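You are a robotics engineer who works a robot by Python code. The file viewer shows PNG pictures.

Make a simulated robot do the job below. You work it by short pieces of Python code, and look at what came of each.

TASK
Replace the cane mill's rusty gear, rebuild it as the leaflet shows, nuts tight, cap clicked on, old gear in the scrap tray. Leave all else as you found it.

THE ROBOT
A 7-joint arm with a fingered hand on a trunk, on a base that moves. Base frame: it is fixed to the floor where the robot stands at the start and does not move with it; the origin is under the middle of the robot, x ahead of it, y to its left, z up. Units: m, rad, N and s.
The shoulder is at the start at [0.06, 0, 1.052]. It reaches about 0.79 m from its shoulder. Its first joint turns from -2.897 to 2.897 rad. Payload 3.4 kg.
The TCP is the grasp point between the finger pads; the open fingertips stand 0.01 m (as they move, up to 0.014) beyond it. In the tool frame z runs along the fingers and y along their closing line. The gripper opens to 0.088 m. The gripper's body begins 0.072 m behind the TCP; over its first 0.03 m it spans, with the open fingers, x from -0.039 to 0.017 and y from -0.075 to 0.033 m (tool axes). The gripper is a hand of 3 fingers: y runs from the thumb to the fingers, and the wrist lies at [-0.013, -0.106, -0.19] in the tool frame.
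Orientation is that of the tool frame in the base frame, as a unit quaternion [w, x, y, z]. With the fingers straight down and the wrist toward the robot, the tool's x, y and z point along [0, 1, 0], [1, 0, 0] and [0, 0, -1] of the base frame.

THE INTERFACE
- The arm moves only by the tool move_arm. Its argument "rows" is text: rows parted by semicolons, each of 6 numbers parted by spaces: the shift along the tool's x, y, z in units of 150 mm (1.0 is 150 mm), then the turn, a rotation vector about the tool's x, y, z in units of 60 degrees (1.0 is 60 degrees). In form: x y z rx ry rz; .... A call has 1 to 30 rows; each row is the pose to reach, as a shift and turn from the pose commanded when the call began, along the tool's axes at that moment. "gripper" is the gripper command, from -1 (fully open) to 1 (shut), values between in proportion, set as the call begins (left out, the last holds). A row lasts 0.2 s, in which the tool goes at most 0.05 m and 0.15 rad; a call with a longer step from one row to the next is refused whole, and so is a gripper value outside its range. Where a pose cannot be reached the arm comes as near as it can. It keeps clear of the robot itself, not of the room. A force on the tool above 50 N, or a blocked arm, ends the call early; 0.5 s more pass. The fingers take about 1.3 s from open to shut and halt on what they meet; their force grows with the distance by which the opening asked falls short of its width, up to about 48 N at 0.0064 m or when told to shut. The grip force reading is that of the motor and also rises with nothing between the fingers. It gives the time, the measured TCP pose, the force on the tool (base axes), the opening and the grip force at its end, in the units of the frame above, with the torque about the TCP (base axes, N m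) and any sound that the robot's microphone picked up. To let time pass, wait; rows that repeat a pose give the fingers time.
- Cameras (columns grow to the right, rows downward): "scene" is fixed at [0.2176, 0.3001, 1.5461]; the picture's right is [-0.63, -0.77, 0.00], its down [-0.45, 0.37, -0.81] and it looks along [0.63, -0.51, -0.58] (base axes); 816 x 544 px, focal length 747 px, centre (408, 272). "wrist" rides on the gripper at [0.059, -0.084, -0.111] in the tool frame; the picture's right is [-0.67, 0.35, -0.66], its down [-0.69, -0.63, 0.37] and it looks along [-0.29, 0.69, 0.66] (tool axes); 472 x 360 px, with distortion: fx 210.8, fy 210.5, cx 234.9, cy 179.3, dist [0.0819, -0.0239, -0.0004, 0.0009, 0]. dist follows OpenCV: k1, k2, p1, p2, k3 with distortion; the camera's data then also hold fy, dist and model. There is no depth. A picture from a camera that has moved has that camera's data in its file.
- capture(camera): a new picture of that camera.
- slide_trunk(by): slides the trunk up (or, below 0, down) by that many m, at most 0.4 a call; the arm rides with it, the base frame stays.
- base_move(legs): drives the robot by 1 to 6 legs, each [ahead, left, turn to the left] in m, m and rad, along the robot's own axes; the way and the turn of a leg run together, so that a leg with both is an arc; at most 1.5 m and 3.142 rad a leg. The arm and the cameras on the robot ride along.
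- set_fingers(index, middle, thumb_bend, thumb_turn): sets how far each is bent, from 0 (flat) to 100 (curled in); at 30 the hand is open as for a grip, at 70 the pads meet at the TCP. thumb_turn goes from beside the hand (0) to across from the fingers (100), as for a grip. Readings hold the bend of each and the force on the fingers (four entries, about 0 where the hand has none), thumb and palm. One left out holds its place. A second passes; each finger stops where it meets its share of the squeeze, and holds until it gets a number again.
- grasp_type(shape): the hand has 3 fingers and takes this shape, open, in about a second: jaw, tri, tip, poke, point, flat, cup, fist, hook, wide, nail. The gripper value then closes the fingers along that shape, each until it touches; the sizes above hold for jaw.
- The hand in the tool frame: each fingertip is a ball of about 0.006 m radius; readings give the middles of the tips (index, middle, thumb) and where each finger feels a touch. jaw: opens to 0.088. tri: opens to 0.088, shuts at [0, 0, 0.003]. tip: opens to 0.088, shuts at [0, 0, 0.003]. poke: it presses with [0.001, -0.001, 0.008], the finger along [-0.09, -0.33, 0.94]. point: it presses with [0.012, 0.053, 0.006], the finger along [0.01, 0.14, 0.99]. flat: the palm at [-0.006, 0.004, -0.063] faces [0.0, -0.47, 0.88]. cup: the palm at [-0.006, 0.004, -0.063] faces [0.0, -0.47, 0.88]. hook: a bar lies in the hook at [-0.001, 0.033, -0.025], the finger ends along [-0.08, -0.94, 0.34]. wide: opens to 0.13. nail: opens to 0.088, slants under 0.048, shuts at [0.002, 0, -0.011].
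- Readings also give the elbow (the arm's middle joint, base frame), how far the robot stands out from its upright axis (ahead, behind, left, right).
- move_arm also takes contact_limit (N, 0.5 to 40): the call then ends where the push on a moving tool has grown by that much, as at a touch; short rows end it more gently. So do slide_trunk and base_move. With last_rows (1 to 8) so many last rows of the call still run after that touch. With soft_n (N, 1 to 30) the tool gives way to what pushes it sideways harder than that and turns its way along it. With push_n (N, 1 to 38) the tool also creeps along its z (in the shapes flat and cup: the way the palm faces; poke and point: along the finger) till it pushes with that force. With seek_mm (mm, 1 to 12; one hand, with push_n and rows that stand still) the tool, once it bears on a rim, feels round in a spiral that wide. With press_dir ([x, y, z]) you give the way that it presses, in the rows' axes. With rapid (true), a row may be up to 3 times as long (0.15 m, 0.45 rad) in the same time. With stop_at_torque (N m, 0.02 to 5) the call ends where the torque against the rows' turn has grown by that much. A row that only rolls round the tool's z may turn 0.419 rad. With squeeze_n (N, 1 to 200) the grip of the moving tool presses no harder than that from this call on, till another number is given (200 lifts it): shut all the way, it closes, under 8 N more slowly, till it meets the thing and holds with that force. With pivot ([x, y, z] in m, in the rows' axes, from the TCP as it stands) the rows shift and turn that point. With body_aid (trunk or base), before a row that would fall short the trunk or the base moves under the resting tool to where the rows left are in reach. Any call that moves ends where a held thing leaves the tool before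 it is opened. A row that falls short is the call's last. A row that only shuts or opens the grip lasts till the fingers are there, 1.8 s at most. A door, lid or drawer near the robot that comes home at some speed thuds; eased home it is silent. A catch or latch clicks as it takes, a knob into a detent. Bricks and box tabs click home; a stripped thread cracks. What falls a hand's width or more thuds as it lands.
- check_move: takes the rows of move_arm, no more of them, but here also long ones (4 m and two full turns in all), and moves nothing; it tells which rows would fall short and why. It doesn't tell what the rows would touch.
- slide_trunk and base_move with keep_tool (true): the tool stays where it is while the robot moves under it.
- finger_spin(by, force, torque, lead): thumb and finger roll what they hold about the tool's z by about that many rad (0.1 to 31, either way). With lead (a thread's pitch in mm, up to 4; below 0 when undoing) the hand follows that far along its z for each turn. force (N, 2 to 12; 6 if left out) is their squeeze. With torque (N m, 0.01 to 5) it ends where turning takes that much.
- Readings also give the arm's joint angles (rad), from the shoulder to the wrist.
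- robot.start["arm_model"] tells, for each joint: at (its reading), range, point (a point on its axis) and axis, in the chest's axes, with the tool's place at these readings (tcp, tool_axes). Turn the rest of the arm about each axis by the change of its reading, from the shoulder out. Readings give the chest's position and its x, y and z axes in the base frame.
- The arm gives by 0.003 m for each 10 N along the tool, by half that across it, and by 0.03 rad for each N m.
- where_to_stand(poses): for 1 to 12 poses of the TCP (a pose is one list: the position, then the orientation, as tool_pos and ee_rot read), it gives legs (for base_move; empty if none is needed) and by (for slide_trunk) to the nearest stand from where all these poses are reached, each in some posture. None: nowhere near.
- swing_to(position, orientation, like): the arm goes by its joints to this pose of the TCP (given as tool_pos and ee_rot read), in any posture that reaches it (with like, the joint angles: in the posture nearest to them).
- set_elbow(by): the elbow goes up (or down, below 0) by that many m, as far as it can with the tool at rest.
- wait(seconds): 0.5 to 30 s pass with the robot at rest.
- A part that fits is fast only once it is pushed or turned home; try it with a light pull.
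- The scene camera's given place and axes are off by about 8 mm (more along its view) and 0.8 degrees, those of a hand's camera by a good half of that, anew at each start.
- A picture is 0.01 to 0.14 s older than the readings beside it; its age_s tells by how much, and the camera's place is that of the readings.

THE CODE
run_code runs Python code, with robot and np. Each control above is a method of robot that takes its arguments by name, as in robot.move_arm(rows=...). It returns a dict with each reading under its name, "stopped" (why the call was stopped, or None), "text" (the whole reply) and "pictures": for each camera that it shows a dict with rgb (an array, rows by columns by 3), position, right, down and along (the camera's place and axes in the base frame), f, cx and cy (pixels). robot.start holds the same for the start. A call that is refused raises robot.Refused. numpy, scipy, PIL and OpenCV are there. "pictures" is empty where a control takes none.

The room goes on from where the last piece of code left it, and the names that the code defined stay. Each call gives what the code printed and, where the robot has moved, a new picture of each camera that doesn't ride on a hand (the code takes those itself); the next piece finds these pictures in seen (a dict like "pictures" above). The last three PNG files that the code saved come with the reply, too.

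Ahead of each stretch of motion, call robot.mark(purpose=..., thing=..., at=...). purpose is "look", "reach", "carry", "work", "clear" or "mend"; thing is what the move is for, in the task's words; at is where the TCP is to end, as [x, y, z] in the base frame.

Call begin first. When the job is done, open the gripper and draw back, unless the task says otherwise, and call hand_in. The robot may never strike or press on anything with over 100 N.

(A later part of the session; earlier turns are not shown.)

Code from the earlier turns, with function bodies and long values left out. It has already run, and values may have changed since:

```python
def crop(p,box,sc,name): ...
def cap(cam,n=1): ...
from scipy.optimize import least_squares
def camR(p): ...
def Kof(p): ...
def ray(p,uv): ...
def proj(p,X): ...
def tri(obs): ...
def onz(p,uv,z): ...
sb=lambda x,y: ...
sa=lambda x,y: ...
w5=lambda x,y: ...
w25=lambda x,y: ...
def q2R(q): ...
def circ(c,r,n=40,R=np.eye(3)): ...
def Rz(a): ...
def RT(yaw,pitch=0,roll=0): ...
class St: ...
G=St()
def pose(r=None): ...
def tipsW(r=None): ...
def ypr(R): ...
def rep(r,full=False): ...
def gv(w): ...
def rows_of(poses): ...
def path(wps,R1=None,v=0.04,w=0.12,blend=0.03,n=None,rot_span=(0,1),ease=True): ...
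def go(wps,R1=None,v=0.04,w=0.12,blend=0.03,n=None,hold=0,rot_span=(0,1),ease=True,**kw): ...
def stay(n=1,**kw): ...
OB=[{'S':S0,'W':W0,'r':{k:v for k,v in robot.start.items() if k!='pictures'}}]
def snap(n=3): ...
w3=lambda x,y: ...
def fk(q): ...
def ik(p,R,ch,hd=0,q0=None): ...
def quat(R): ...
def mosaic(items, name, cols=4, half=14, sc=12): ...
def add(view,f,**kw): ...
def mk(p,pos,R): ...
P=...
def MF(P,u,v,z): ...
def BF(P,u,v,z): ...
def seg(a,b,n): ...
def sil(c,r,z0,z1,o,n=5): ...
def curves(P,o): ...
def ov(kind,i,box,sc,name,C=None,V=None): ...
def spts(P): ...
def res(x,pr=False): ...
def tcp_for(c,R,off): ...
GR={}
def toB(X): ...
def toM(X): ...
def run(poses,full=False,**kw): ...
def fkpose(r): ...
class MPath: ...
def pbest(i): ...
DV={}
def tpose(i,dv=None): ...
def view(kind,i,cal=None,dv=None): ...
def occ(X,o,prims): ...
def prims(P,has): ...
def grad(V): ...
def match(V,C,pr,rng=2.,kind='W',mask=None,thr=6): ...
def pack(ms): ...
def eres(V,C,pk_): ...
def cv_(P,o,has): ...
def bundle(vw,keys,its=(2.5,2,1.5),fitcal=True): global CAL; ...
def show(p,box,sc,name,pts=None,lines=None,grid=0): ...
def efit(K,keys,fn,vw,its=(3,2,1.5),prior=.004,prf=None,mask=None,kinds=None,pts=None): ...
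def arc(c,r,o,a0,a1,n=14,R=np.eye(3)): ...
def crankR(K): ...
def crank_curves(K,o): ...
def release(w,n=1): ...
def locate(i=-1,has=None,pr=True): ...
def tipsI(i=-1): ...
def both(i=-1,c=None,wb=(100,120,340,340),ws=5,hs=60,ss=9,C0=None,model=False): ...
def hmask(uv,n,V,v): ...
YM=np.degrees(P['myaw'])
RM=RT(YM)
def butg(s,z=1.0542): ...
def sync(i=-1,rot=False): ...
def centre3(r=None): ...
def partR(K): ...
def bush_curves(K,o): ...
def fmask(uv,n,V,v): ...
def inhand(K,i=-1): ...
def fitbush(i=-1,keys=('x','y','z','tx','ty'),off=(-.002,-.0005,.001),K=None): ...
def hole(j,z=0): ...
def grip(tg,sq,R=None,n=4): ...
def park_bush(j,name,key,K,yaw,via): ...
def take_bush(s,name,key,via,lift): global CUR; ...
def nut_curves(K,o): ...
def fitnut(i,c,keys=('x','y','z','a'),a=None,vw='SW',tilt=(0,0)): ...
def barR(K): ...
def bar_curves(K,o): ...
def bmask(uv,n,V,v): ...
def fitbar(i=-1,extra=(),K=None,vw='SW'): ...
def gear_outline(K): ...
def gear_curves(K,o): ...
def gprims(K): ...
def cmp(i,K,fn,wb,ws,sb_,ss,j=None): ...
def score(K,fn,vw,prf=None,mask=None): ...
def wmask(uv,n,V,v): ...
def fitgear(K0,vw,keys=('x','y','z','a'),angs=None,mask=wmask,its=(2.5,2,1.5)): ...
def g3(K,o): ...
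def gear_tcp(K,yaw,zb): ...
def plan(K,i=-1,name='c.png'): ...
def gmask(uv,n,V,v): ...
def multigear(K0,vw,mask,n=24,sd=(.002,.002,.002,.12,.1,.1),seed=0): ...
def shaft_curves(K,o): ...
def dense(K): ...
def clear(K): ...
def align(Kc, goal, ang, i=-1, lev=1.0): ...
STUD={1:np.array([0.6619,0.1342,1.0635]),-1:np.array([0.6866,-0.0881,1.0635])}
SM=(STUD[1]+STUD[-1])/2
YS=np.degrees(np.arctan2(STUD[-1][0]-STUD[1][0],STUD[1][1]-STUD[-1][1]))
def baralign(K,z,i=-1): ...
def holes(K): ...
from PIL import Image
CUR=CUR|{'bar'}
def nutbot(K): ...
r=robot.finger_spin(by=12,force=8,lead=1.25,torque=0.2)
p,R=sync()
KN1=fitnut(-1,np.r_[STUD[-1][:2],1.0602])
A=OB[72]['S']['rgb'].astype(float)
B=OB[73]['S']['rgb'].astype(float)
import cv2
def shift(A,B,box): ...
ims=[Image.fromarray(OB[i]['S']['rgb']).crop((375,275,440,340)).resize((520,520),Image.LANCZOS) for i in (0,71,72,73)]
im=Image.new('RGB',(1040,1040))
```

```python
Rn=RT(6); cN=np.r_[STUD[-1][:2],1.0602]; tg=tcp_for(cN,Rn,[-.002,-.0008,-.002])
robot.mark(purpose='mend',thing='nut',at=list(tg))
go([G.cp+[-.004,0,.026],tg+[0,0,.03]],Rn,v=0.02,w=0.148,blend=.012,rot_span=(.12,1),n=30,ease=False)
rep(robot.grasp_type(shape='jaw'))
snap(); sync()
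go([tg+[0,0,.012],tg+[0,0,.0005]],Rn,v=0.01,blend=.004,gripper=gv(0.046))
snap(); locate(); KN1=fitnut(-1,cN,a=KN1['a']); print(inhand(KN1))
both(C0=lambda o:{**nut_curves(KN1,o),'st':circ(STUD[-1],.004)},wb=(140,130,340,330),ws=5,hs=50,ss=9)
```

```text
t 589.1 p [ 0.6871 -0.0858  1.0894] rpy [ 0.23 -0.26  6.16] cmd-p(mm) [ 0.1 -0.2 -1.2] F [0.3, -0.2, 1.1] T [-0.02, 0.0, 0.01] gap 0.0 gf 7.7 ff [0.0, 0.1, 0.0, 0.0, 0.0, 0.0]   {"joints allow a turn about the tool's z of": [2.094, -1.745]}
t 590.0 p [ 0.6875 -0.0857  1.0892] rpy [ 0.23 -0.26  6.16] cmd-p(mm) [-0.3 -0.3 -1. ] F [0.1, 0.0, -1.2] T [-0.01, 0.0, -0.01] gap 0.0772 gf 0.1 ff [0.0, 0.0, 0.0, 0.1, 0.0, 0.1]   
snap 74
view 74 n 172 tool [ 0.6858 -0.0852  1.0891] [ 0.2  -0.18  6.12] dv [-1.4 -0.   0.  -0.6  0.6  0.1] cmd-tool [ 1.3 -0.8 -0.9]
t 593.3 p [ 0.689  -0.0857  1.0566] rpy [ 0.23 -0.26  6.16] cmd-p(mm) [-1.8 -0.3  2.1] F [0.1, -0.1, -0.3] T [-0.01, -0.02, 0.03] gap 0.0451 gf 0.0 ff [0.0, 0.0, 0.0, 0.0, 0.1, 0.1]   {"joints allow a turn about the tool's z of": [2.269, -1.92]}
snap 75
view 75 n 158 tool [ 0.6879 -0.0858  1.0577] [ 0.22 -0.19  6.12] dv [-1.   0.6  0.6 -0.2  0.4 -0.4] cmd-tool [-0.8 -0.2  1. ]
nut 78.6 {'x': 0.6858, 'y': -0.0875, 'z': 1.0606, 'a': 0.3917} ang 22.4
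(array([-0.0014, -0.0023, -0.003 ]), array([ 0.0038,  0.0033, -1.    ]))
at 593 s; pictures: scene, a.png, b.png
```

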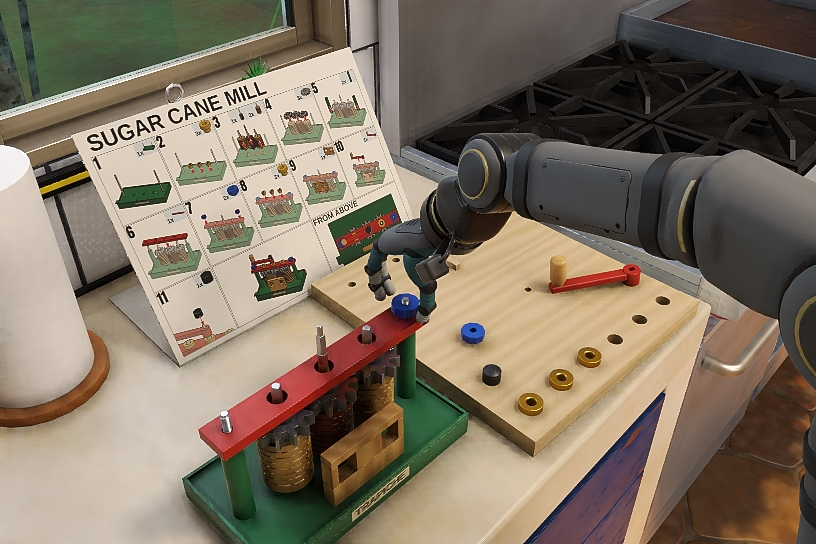

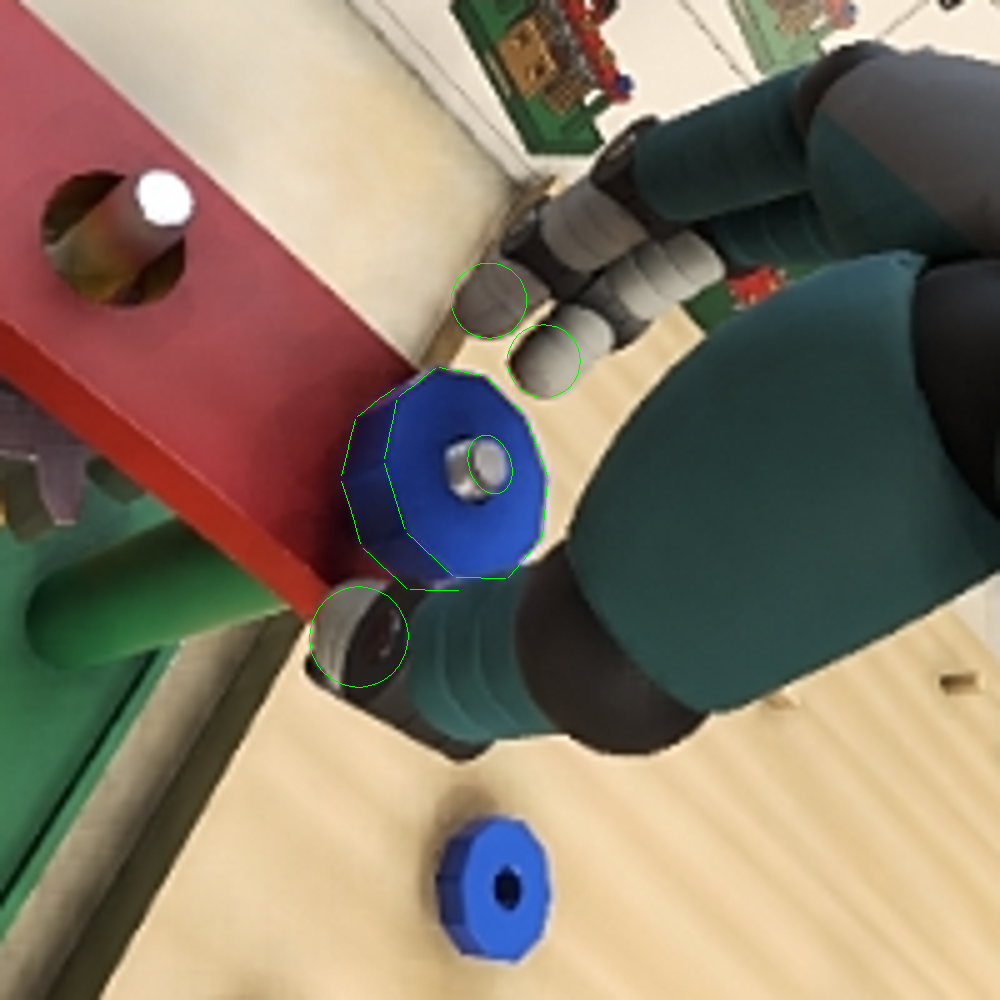

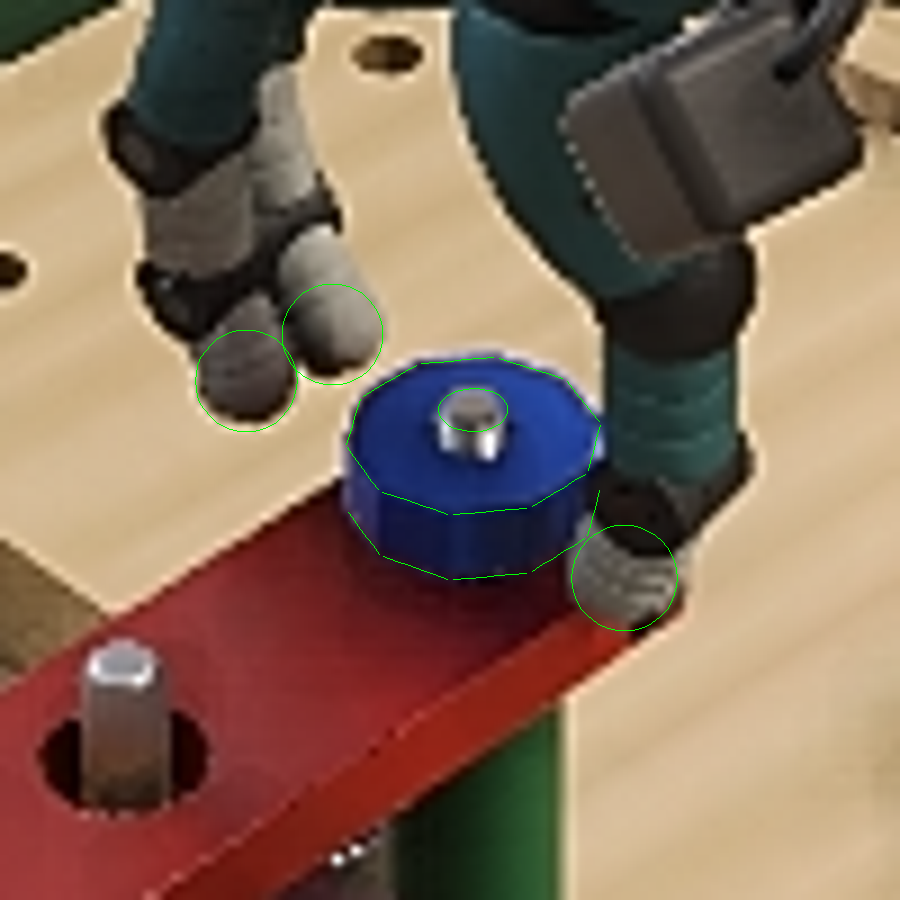

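```python
sync(); cN=np.array([.6863,-.0879,1.0602]); tg=tcp_for(cN,Rn,[-.0018,-.0008,-.002])
ok=grip(tg,20,n=5); print(ok)
snap(); locate(); K0=fitnut(-1,cN,a=KN1['a']); print(inhand(K0))
def turn_about(c,deg,step=2.5,dz=0,**kw):
    n=int(np.ceil(abs(deg)/step)); ps=[]
    for k in range(1,n+1):
        Q=Rz(deg*k/n); d=G.cp-c; ps.append((c+Q@d+[0,0,dz*k/n],Q@G.cR))
    return run(ps,**kw)
if ok:
    robot.mark(purpose='work',thing='nut',at=list(G.cp))
    r=turn_about(cN,-30,step=2.5,stop_at_torque=0.2)
    snap(); locate(); K1=fitnut(-1,cN); print(inhand(K1)); print(r['fingertips'])
    both(C0=lambda o:nut_curves(K1,o),wb=(140,130,340,330),ws=5,hs=50,ss=9)
```

```text
view 75 n 158 tool [ 0.688  -0.0858  1.0577] [ 0.22 -0.19  6.11] dv [-1.   0.6  0.6 -0.2  0.4 -0.5] cmd-tool [-0.8 -0.2  1. ]
t 594.8 p [ 0.687  -0.0869  1.0587] rpy [ 0.23 -0.26  6.16] cmd-p(mm) [-0.1  0.9 -0.5] F [-1.5, 0.8, -0.4] T [0.02, -0.01, 0.0] gap 0.0226 gf 14.9 ff [7.7, 4.6, 0.0, 0.1, 13.6, 0.0]   {'mean force': [-0.44, 0.16, 0.3], 'touch': [[0.0045, 0.0131, 0.0022], [-0.0079, 0.0119, 0.0032], [-0.0007, -0.0148, 0.0023]], "joints allow a turn about the tool's z of": [2.269, -1.92]}
True
snap 76
view 76 n 154 tool [ 0.6859 -0.0859  1.0589] [ 0.24 -0.21  6.13] dv [-0.6  0.3 -0.3 -0.1  0.9  0.2] cmd-tool [ 1.  -0.2 -0.7]
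nut 51.4 {'x': 0.6866, 'y': -0.0881, 'z': 1.0599, 'a': 0.3869} ang 22.2
(array([-0.0023,  0.0005, -0.001 ]), array([ 0.0042,  0.0036, -1.    ]))
t 597.7 p [ 0.6877 -0.0841  1.0585] rpy [  0.22  -0.63 -10.55] cmd-p(mm) [-0.3 -2.2 -0.3] F [0.4, 2.2, 0.5] T [0.0, -0.01, 0.15] gap 0.0193 gf 20.0 ff [11.1, 9.3, 0.1, 0.0, 18.2, 0.0] STOP stopped in row 8: the torque grew by the amount asked; the commanded pose is now the measured one {'touch': [[0.0028, 0.0117, 0.0035], [-0.0086, 0.0124, 0.0037], [-0.0018, -0.0153, 0.0014]], "joints allow a turn about the tool's z of": [1.92, -2.094], 'stopped in row 8': 'the torque grew by the amount asked; the commanded pose is now the measured one'}
snap 77
view 77 n 141 tool [ 0.6876 -0.084   1.0581] [  0.14  -0.74 -10.43] dv [-0.8  0.2 -0.8 -1.5 -1.4  1. ] cmd-tool [-0.2 -2.3  0.1]
nut 42.7 {'x': 0.686, 'y': -0.0876, 'z': 1.0605, 'a': 0.3895} ang 22.3
(array([-0.0039, -0.0009, -0.0024]), array([ 0.0025,  0.013 , -0.9999]))
[[0.0055, 0.0138, 0.0027], [-0.0083, 0.0168, 0.0049], [-0.0025, -0.0182, 0.0018]]
at 598 s; pictures: scene, a.png, b.png
```

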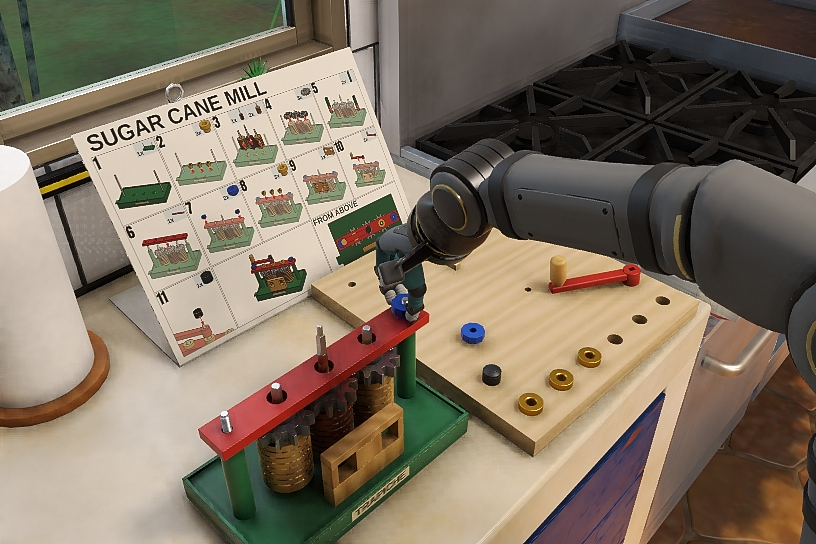

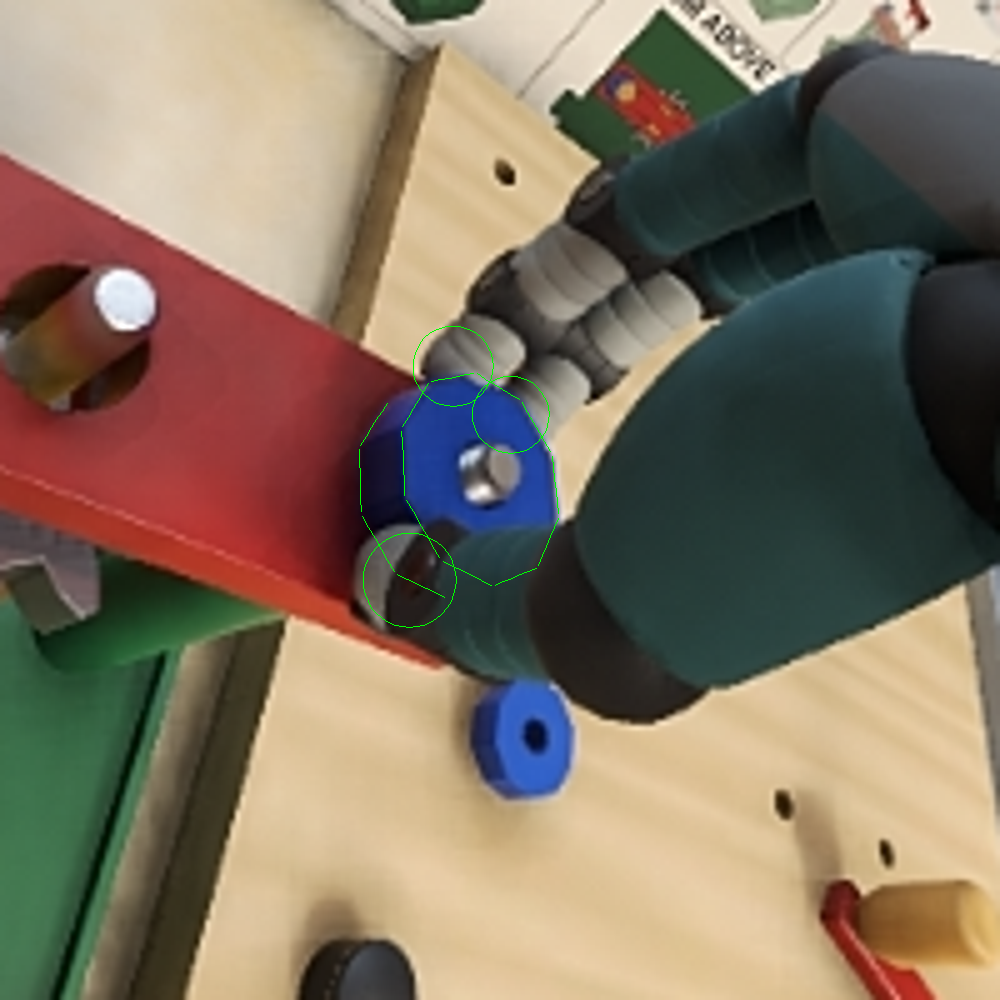

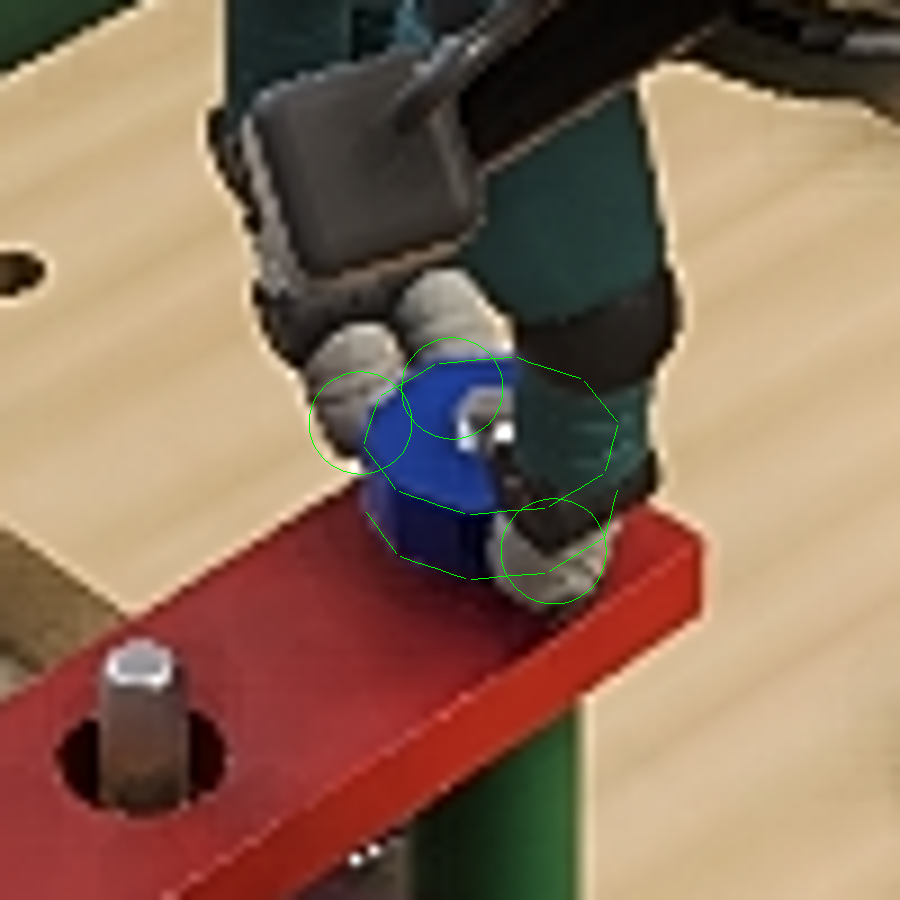

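```python
G.cp,G.cR=tpose(-1)
r=turn_about(cN,-16,step=2,stop_at_torque=0.13,gripper=1,squeeze_n=27)
snap(); locate(); K1=fitnut(-1,cN); print(inhand(K1)); print(r['fingertips'])
both(C0=lambda o:nut_curves(K1,o),wb=(140,130,340,330),ws=5,hs=50,ss=9)
```

```text
t 600.7 p [ 0.6893 -0.0839  1.0583] rpy [  0.3   -0.6  -25.99] cmd-p(mm) [-0.7 -0.6 -0.2] F [-0.7, 4.1, 0.3] T [0.01, 0.04, 0.27] gap 0.0177 gf 26.9 ff [13.5, 12.1, 0.0, 0.0, 26.0, 0.0]   {'touch': [[0.0044, 0.0112, 0.0028], [-0.0091, 0.0142, 0.0029], [-0.0015, -0.0152, 0.0021]], "joints allow a turn about the tool's z of": [1.745, -2.443]}
snap 78
view 78 n 165 tool [ 0.6891 -0.0837  1.0581] [  0.3   -0.67 -25.9 ] dv [-0.6 -0.1 -0.3 -1.  -1.4  1.4] cmd-tool [-0.4 -0.7  0. ]
nut 35.9 {'x': 0.6867, 'y': -0.0881, 'z': 1.0595, 'a': 0.2185} ang 12.5
(array([-0.0049, -0.0002, -0.0014]), array([ 0.0052,  0.0117, -0.9999]))
[[0.0053, 0.0131, 0.003], [-0.0072, 0.0166, 0.0035], [-0.0008, -0.0179, 0.0016]]
at 601 s; pictures: scene, a.png, b.png
```

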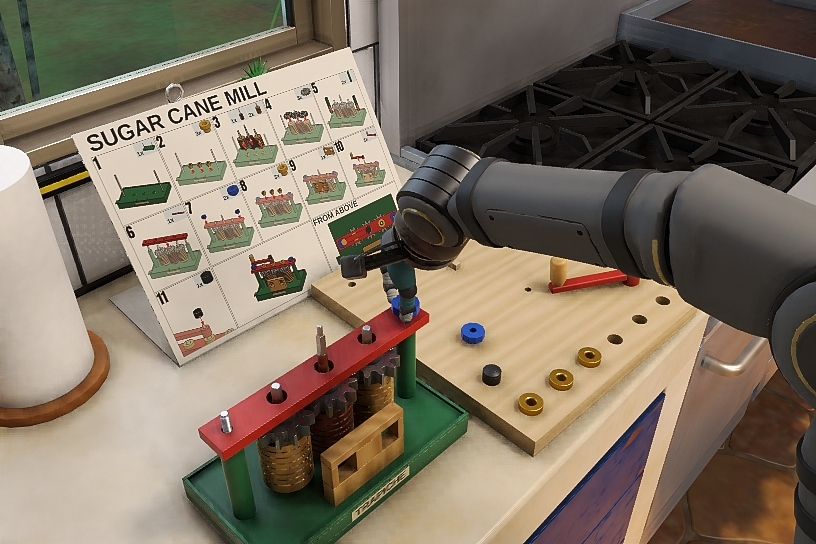

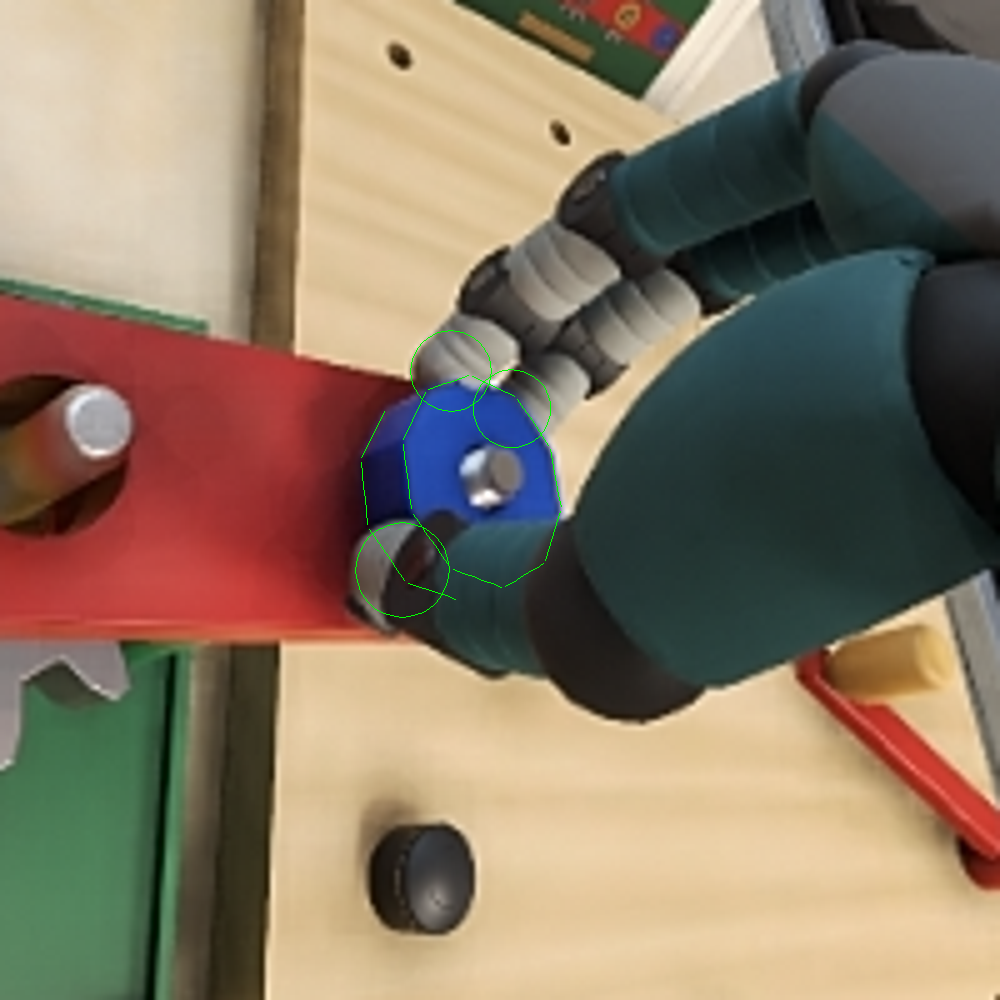

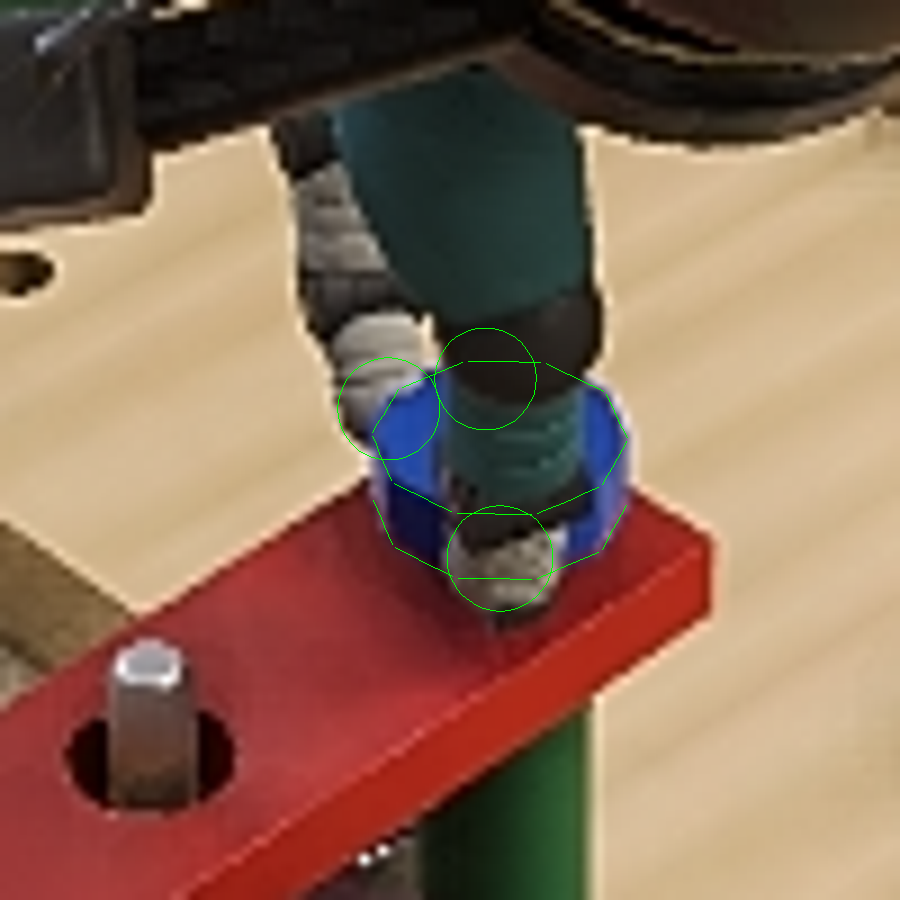

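```python
G.cp,G.cR=tpose(-1)
r=turn_about(cN,-14,step=2,stop_at_torque=0.12,gripper=1,squeeze_n=32)
snap(); locate(); K1=fitnut(-1,cN); print(inhand(K1)); print(r['fingertips'])
both(C0=lambda o:nut_curves(K1,o),wb=(140,130,340,330),ws=5,hs=50,ss=9)
```

```text
t 602.1 p [ 0.6977 -0.0872  1.0589] rpy [  0.26  -1.19 -32.1 ] cmd-p(mm) [-8.1  3.1 -0.8] F [11.7, -4.3, -2.7] T [0.0, -0.01, 0.05] gap 0.0069 gf 32.0 ff [17.8, 9.3, 0.0, 0.1, 0.0, 0.0] STOP stopped in row 5: the held thing left the tool; the commanded pose is now the measured one {'touch': [[0.0065, 0.0055, -0.002], [-0.0068, 0.0038, 0.0026], None], "joints allow a turn about the tool's z of": [1.571, -2.443], 'stopped in row 5': 'the held thing left the tool; the commanded pose is now the measured one'}
snap 79
view 79 n 179 tool [ 0.6984 -0.087   1.0588] [  0.27  -1.12 -32.24] dv [ 0.6  0.4 -0.2  0.5  0.3 -0.6] cmd-tool [-8.9  2.9 -0.7]
nut 63.8 {'x': 0.6857, 'y': -0.0889, 'z': 1.059, 'a': 0.1875} ang 10.7
(array([-0.0084, -0.0097, -0.0004]), array([ 0.0047,  0.0196, -0.9998]))
[[0.0048, 0.0025, 0.0], [-0.006, 0.0079, 0.0025], [0.0113, 0.0096, -0.0064]]
at 602 s; pictures: scene, a.png, b.png
```

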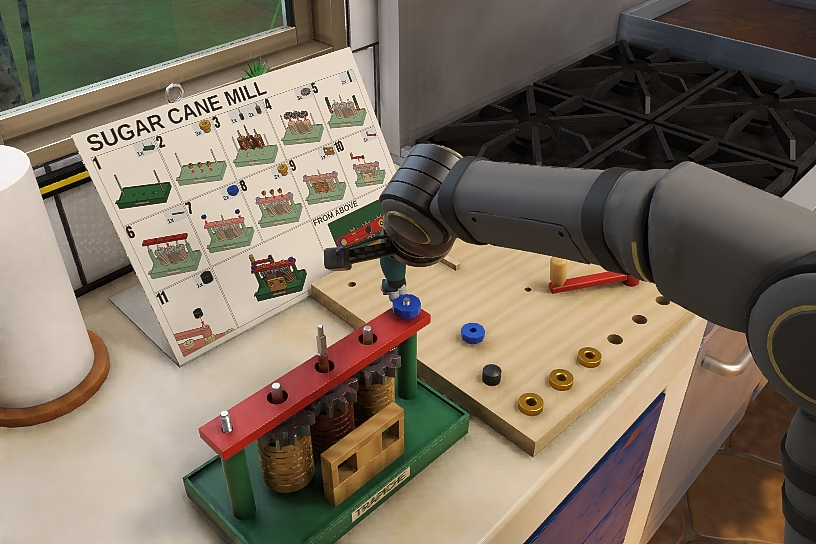

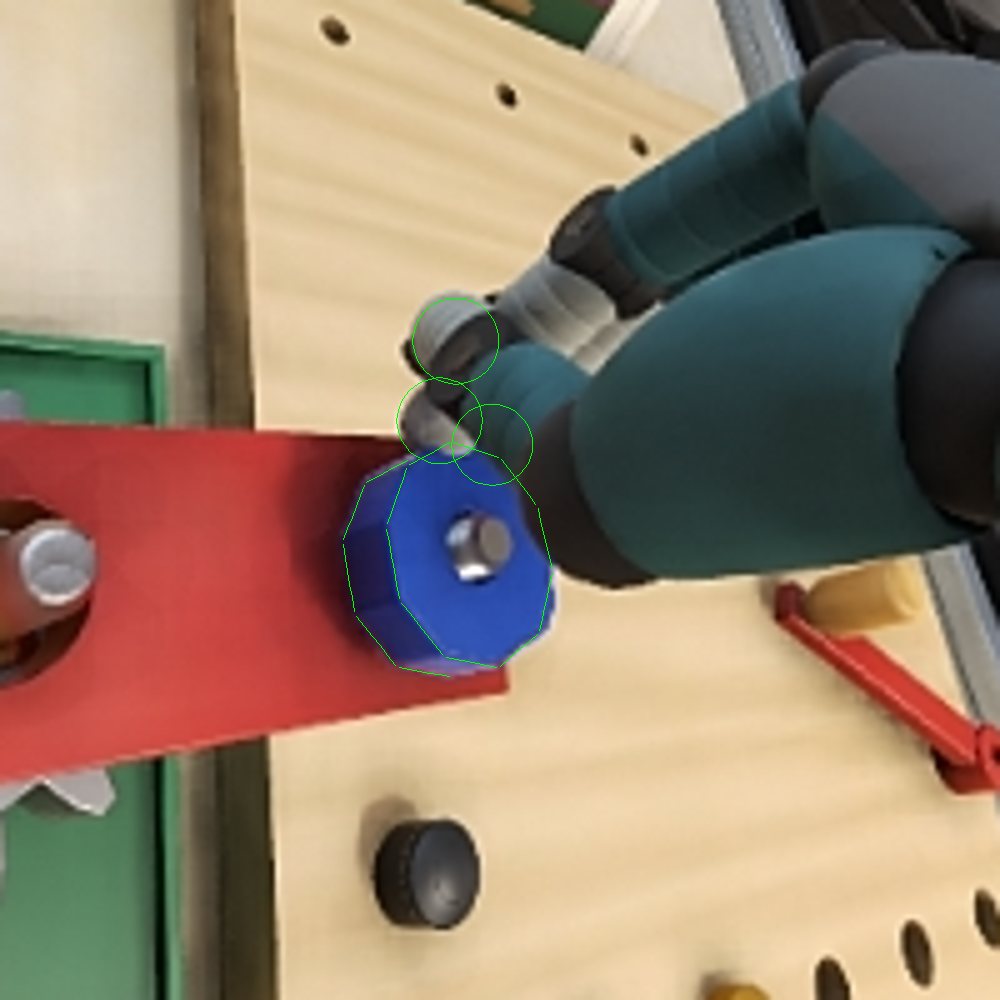

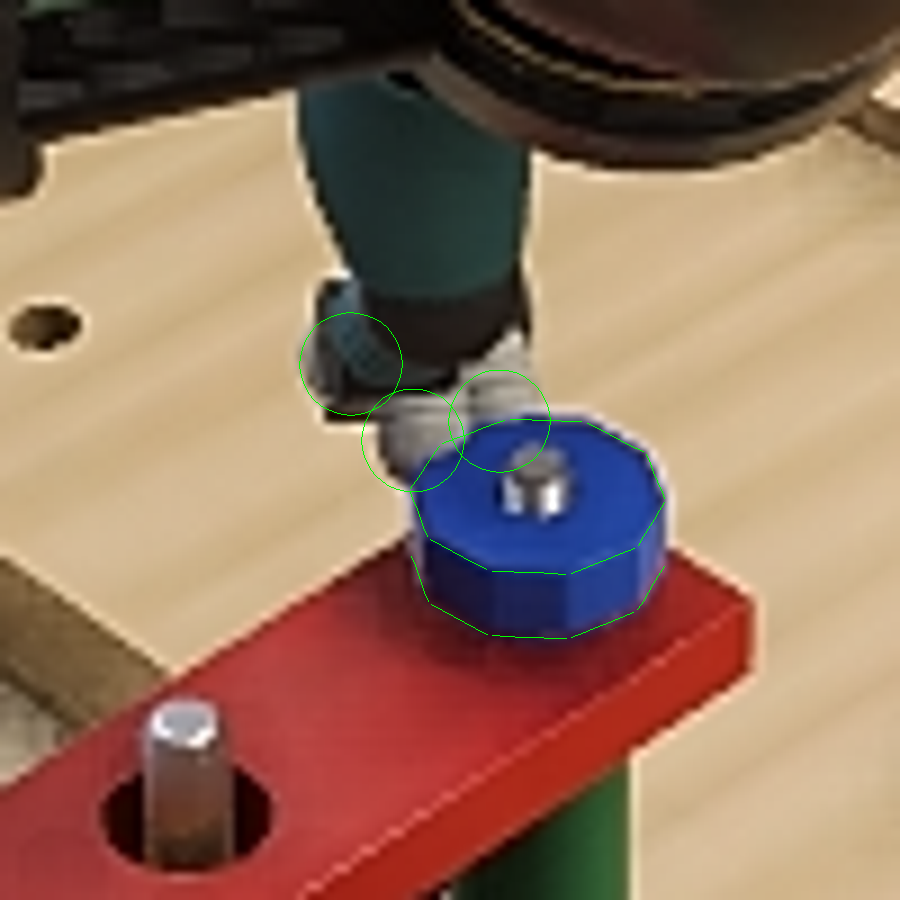

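```python
G.cp,G.cR=tpose(-1)
robot.mark(purpose='clear',thing='nut',at=list(G.cp+[.009,0,.03]))
go([G.cp+[.009,0,.002],G.cp+[.011,-.004,.03]],v=0.012,blend=.005,gripper=1,squeeze_n=3)
CUR=CUR|{'nut-1'}
Rn=RT(26.8); cN=np.array([.7064,-.2111,.9408]); tg=tcp_for(cN,Rn,[0,-.0005,-.002])
robot.mark(purpose='reach',thing='nut',at=list(tg))
go([np.r_[tg[:2],1.09],tg+[0,0,.05]],Rn,v=0.04,w=0.14,blend=[0.06],rot_span=(0,.9),gripper=gv(0.05))
rep(robot.grasp_type(shape='tip'))
snap(); locate(); KN2=fitnut(-1,cN,a=GR['nut1_park']['K']['a'])
both(C0=lambda o:nut_curves(KN2,o),wb=(0,0,472,360),ws=2.5,hs=110,ss=5,model=True)
A=OB[72]['S']['rgb'].astype(float); B=OB[-1]['S']['rgb'].astype(float)
for nm,box in dict(baseL=(175,460,260,540),baseR=(420,385,475,445),barL=(195,400,260,460),guide=(320,410,410,500),leaf=(90,130,230,260)).items(): print(nm,shift(A,B,box))
```

```text
t 603.9 p [ 0.7031 -0.0897  1.0891] rpy [  0.17  -0.88 -32.26] cmd-p(mm) [ 6.3 -1.3 -0.3] F [0.3, -0.1, -0.2] T [0.04, 0.01, -0.01] gap 0.0001 gf 3.2 ff [0.1, 0.0, 0.0, 0.1, 0.0, 0.0]   {"joints allow a turn about the tool's z of": [1.396, -2.269]}
t 606.8 p [ 0.7016 -0.2096  0.9888] rpy [ 0.    0.   26.82] cmd-p(mm) [ 5.2 -1.3  0. ] F [-0.9, 0.1, -0.3] T [-0.03, 0.0, -0.01] gap 0.0499 gf 0.0 ff [0.0, 0.1, 0.1, 0.1, 0.0, 0.0]   {"joints allow a turn about the tool's z of": [2.793, -1.222]}
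t 607.6 p [ 0.7015 -0.2095  0.9889] rpy [-0.22  0.13 26.66] cmd-p(mm) [ 5.3 -1.4 -0.1] F [0.5, 0.1, -0.2] T [0.02, 0.03, -0.01] gap 0.0872 gf 0.1 ff [0.0, 0.1, 0.0, 0.0, 0.0, 0.1]   
snap 80
view 80 n 100 tool [ 0.7015 -0.2094  0.9888] [-0.05  0.17 26.67] dv [ 0.1  0.4 -0.2  0.9  0.3  0.1] cmd-tool [ 5.3 -1.5 -0. ]
nut 96.4 {'x': 0.7079, 'y': -0.2117, 'z': 0.9402, 'a': 0.1438} ang 8.2
baseL (array([ 0.31, -0.49], dtype=float32), 0.975)
baseR (array([1.06, 0.77], dtype=float32), 0.929)
barL (array([-0.02, -0.41], dtype=float32), 0.965)
guide (array([0.44, 0.33], dtype=float32), 0.945)
leaf (array([-0.,  0.], dtype=float32), 0.999)
at 608 s; pictures: scene, a.png, b.png
```

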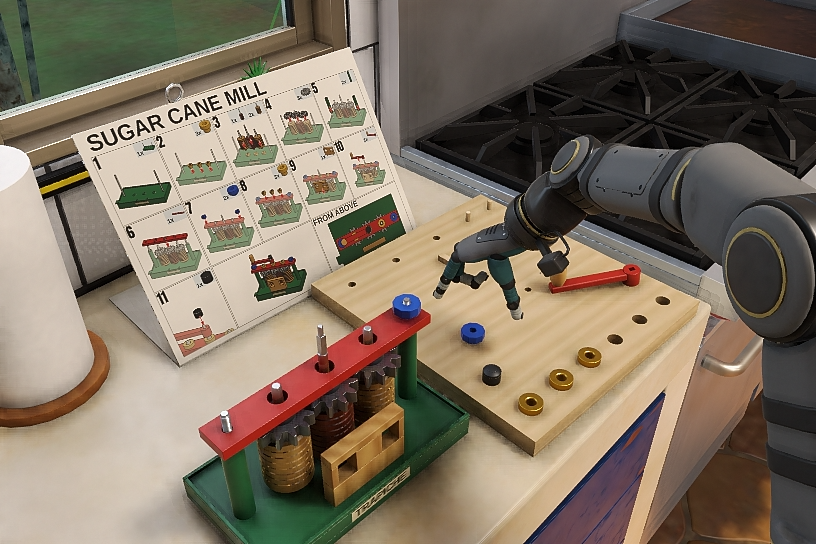

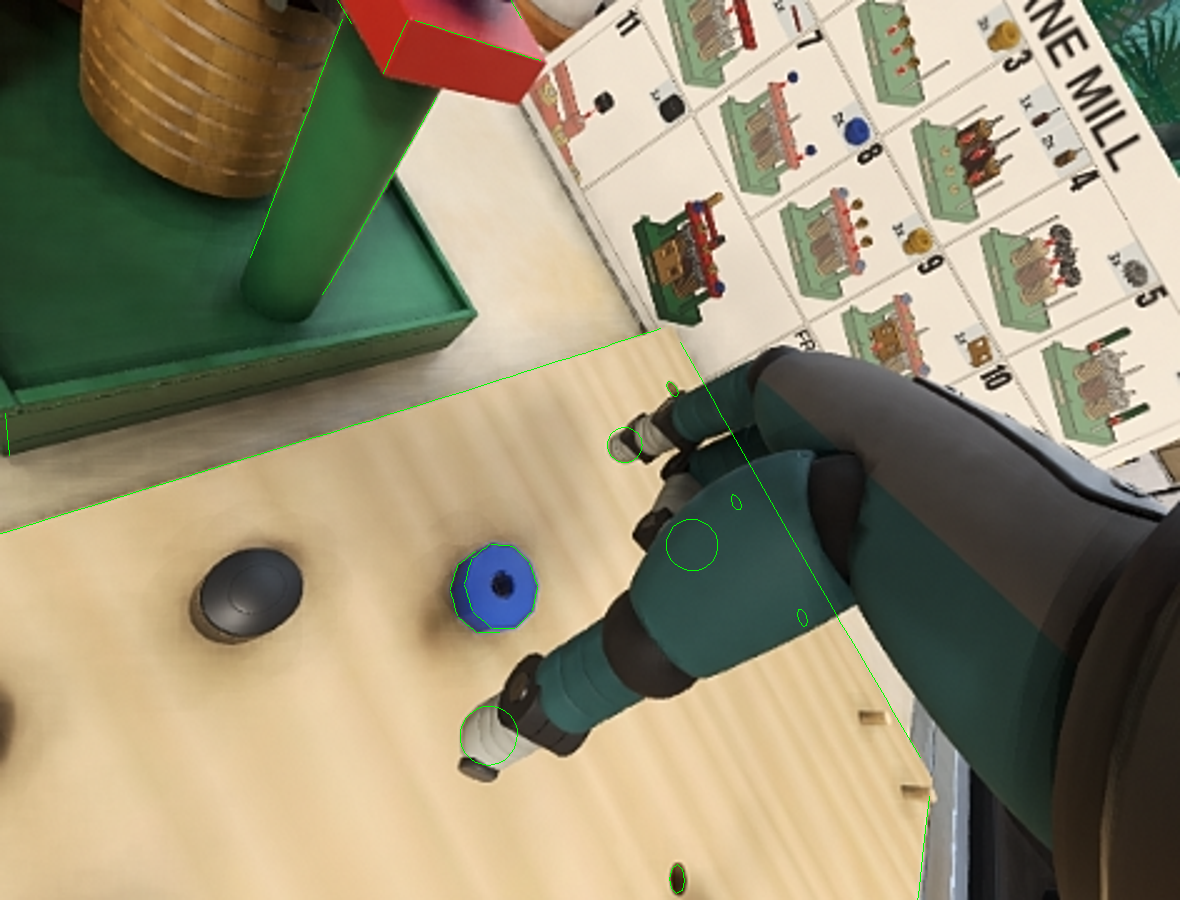

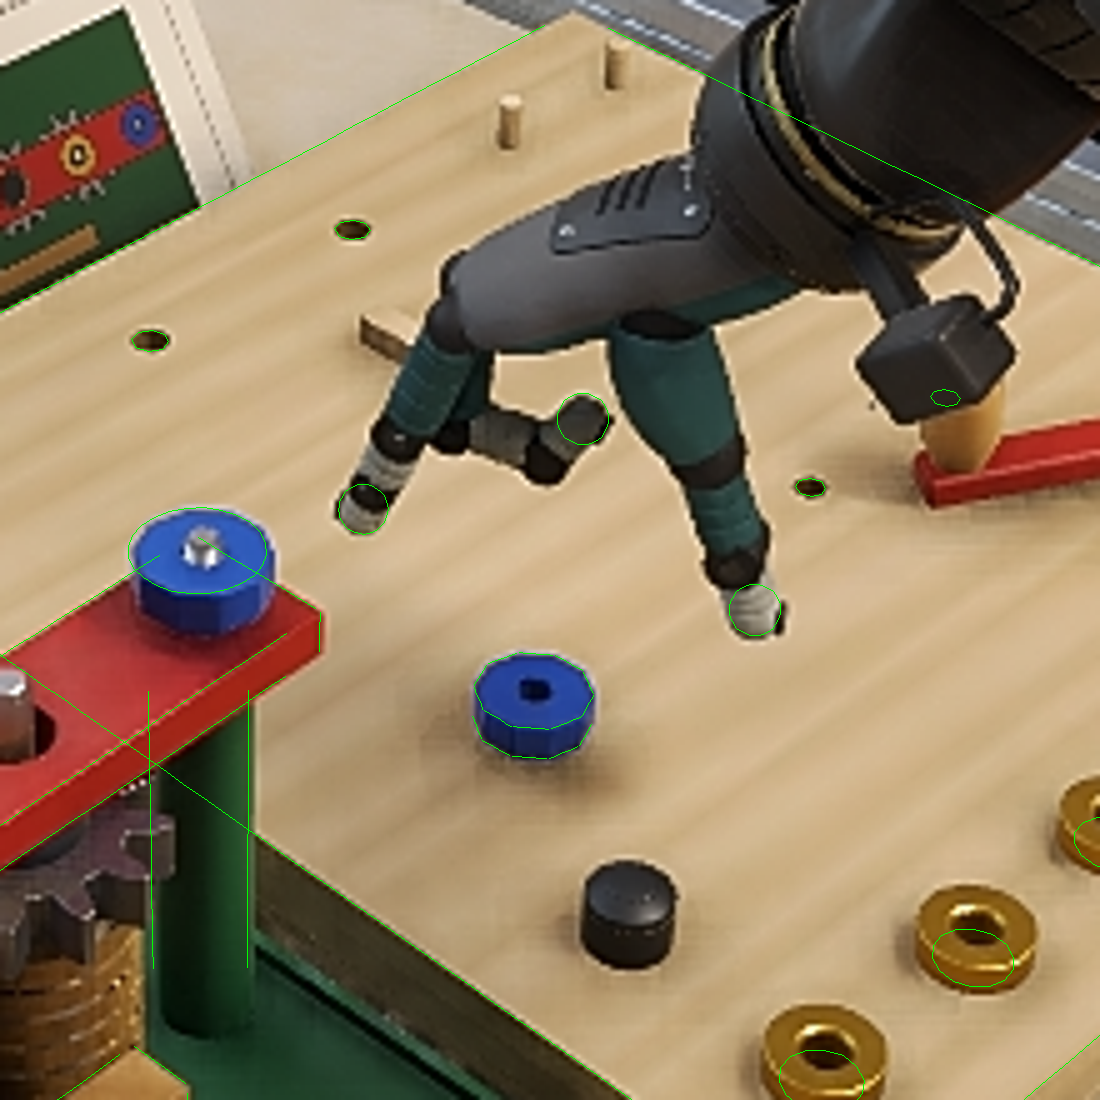

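```python
V=view('S',80); C=cv_(P,V['position'],{'bar'}); print(list(C.keys()))
```

```text
['barN1', 'barN0', 'barF1', 'barE1', 'barV1', 'post10', 'post11', 'baV1', 'fE1', 'fV1', 'barE-1', 'barV-1', 'post-10', 'post-11', 'baV-1', 'fE-1', 'fV-1', 'barE0', 'baF0', 'fB', 'h0', 'h1', 'h2', 'h3', 'h4', 'h5', 'rh0', 'rh1', 'rh2', 's1', 's2', 'boL', 'boF', 'boB', 'boR']
at 608 s; pictures: none, as the robot has not moved
```

```python
MK=['post10','post11','baV1','post-10','post-11','baV-1','baF0','fE1','fV1','fE-1','fV-1','fB']
def millfit(i,keys=MK,P0=None):
    V=view('S',i); P0=P0 or P; x=np.array([P0['mx'],P0['my'],P0['myaw']]); x0=x.copy()
    def CC(x):
        Q=dict(P0,mx=x[0],my=x[1],myaw=x[2]); C=curves(Q,V['position']); return {k:C[k] for k in keys},Q
    for rng in (2.5,1.5,1.5):
        C,Q=CC(x); M=pack(match(V,C,prims(Q,{'bar'}),rng,'S'))
        def res(x):
            r=eres(V,CC(x)[0],M)/.35; return np.r_[np.sign(r)*np.sqrt(np.log1p(r*r)),(x-x0)/[.01,.01,.1]]
        x=least_squares(res,x,x_scale=.001).x
    return x,len(M[0])
for i in (0,64,67,71,72,73,76,78,79,80):
    x,n=millfit(i); print(i,n,(x[:2]*1000).round(2),np.degrees(x[2]).round(2))
# image-based shifts of features
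def sh2(i,j,box):
    return shift(OB[i]['S']['rgb'].astype(float),OB[j]['S']['rgb'].astype(float),box)
for nm,box in dict(studL=(215,405,240,432),cornerL=(180,465,205,500),cornerR=(450,400,475,440),label=(350,465,415,520),postR=(394,350,420,402),postL=(225,490,260,522)).items(): print(nm,sh2(67,80,box))
```

```text
0 116 [674.81  22.73] 6.28
64 116 [674.83  22.75] 6.3
67 116 [674.82  22.78] 6.3
71 117 [674.81  22.72] 6.29
72 116 [674.8   22.73] 6.29
73 116 [674.8   22.82] 6.29
76 115 [674.79  22.85] 6.3
78 116 [674.79  22.86] 6.3
79 117 [674.24  22.47] 5.8
80 117 [674.22  22.47] 5.82
studL (array([-0.06, -0.43], dtype=float32), 0.891)
cornerL (array([ 0.46, -0.6 ], dtype=float32), 0.98)
cornerR (array([1.  , 0.88], dtype=float32), 0.93)
label (array([0.24, 0.57], dtype=float32), 0.77)
postR (array([1.03, 0.52], dtype=float32), 0.952)
postL (array([-0.02, -0.19], dtype=float32), 0.977)
at 608 s; pictures: none, as the robot has not moved
```

```python
P_old=dict(P)
def movemill(dx,dy,ddeg):
    global SM,YS,YM,RM
    c0=np.array([P['mx'],P['my'],0]); c1=c0+[dx,dy,0]; Q=Rz(ddeg)
    for s in(1,-1): STUD[s]=c1+Q@(STUD[s]-c0)
    SM=(STUD[1]+STUD[-1])/2; YS+=ddeg; YM+=ddeg; RM=RT(YM); P['mx'],P['my']=c1[:2]; P['myaw']+=np.radians(ddeg)
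movemill(-.00058,-.00028,-0.48); print(STUD,YS)
DV.pop(80); sync(); KN2=fitnut(-1,cN,a=KN2['a'])
cN=np.array([(KN2['x']+.7069)/2,(KN2['y']-.2114)/2,.9407]); Rn=RT(26.5); tg=tcp_for(cN,Rn,[0.0005,-.0005,-.002])
go([tg+[0,0,.012],tg+[0,0,.0005]],Rn,v=0.012,blend=.004,gripper=gv(0.044))
snap(); sync()
ok=grip(tg,8,n=5); print(ok)
snap(); locate(); KN2=fitnut(-1,cN,a=KN2['a']); print(inhand(KN2))
both(C0=lambda o:nut_curves(KN2,o),wb=(140,130,340,330),ws=5,hs=50,ss=9)
```

```text
{1: array([0.6623, 0.134 , 1.0635]), -1: array([ 0.6851, -0.0885,  1.0635])} 5.860191745909896
view 80 n 98 tool [ 0.7007 -0.2093  0.9887] [-0.09  0.18 26.71] dv [-0.7  0.5 -0.3  0.2  0.2  0.8] cmd-tool [ 6.1 -1.6  0.1]
nut 113.4 {'x': 0.7071, 'y': -0.2116, 'z': 0.9404, 'a': 0.1501} ang 8.6
t 609.5 p [ 0.7084 -0.2118  0.9383] rpy [-0.22  0.13 26.66] cmd-p(mm) [-0.7  0.1  0.9] F [-0.6, 0.2, 0.2] T [0.01, 0.0, -0.01] gap 0.0432 gf 0.1 ff [0.0, 0.0, 0.0, 0.0, 0.0, 0.1]   {"joints allow a turn about the tool's z of": [2.967, -1.222]}
snap 81
view 81 n 57 tool [ 0.707  -0.2114  0.9386] [-0.12  0.18 26.69] dv [-0.3  0.4  0.   0.3  0.   0.3] cmd-tool [ 0.7 -0.4  0.6]
t 611.9 p [ 0.7079 -0.2132  0.9378] rpy [-0.22  0.13 26.66] cmd-p(mm) [-0.2  1.5  0.9] F [-0.1, 1.2, 0.8] T [-0.01, -0.01, 0.0] gap 0.0234 gf 6.3 ff [5.6, 0.0, 0.0, 0.0, 5.6, 0.0]   {'mean force': [-0.04, 0.0, -0.04], 'touch': [[0.0014, 0.0127, 0.0034], None, [0.0009, -0.0159, 0.0017]], "joints allow a turn about the tool's z of": [2.967, -1.222]}
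True
snap 82
view 82 n 56 tool [ 0.7077 -0.212   0.9385] [-0.07  0.08 26.66] dv [-0.2  1.1  0.2  0.5  0.2  0.3] cmd-tool [-0.   0.3  0.2]
nut 69.7 {'x': 0.7062, 'y': -0.2106, 'z': 0.9406, 'a': 0.1393} ang 8.0
(array([ 0.0019, -0.0007, -0.0021]), array([-0.0013, -0.0013, -1.    ]))
at 612 s; pictures: scene, a.png, b.png
```

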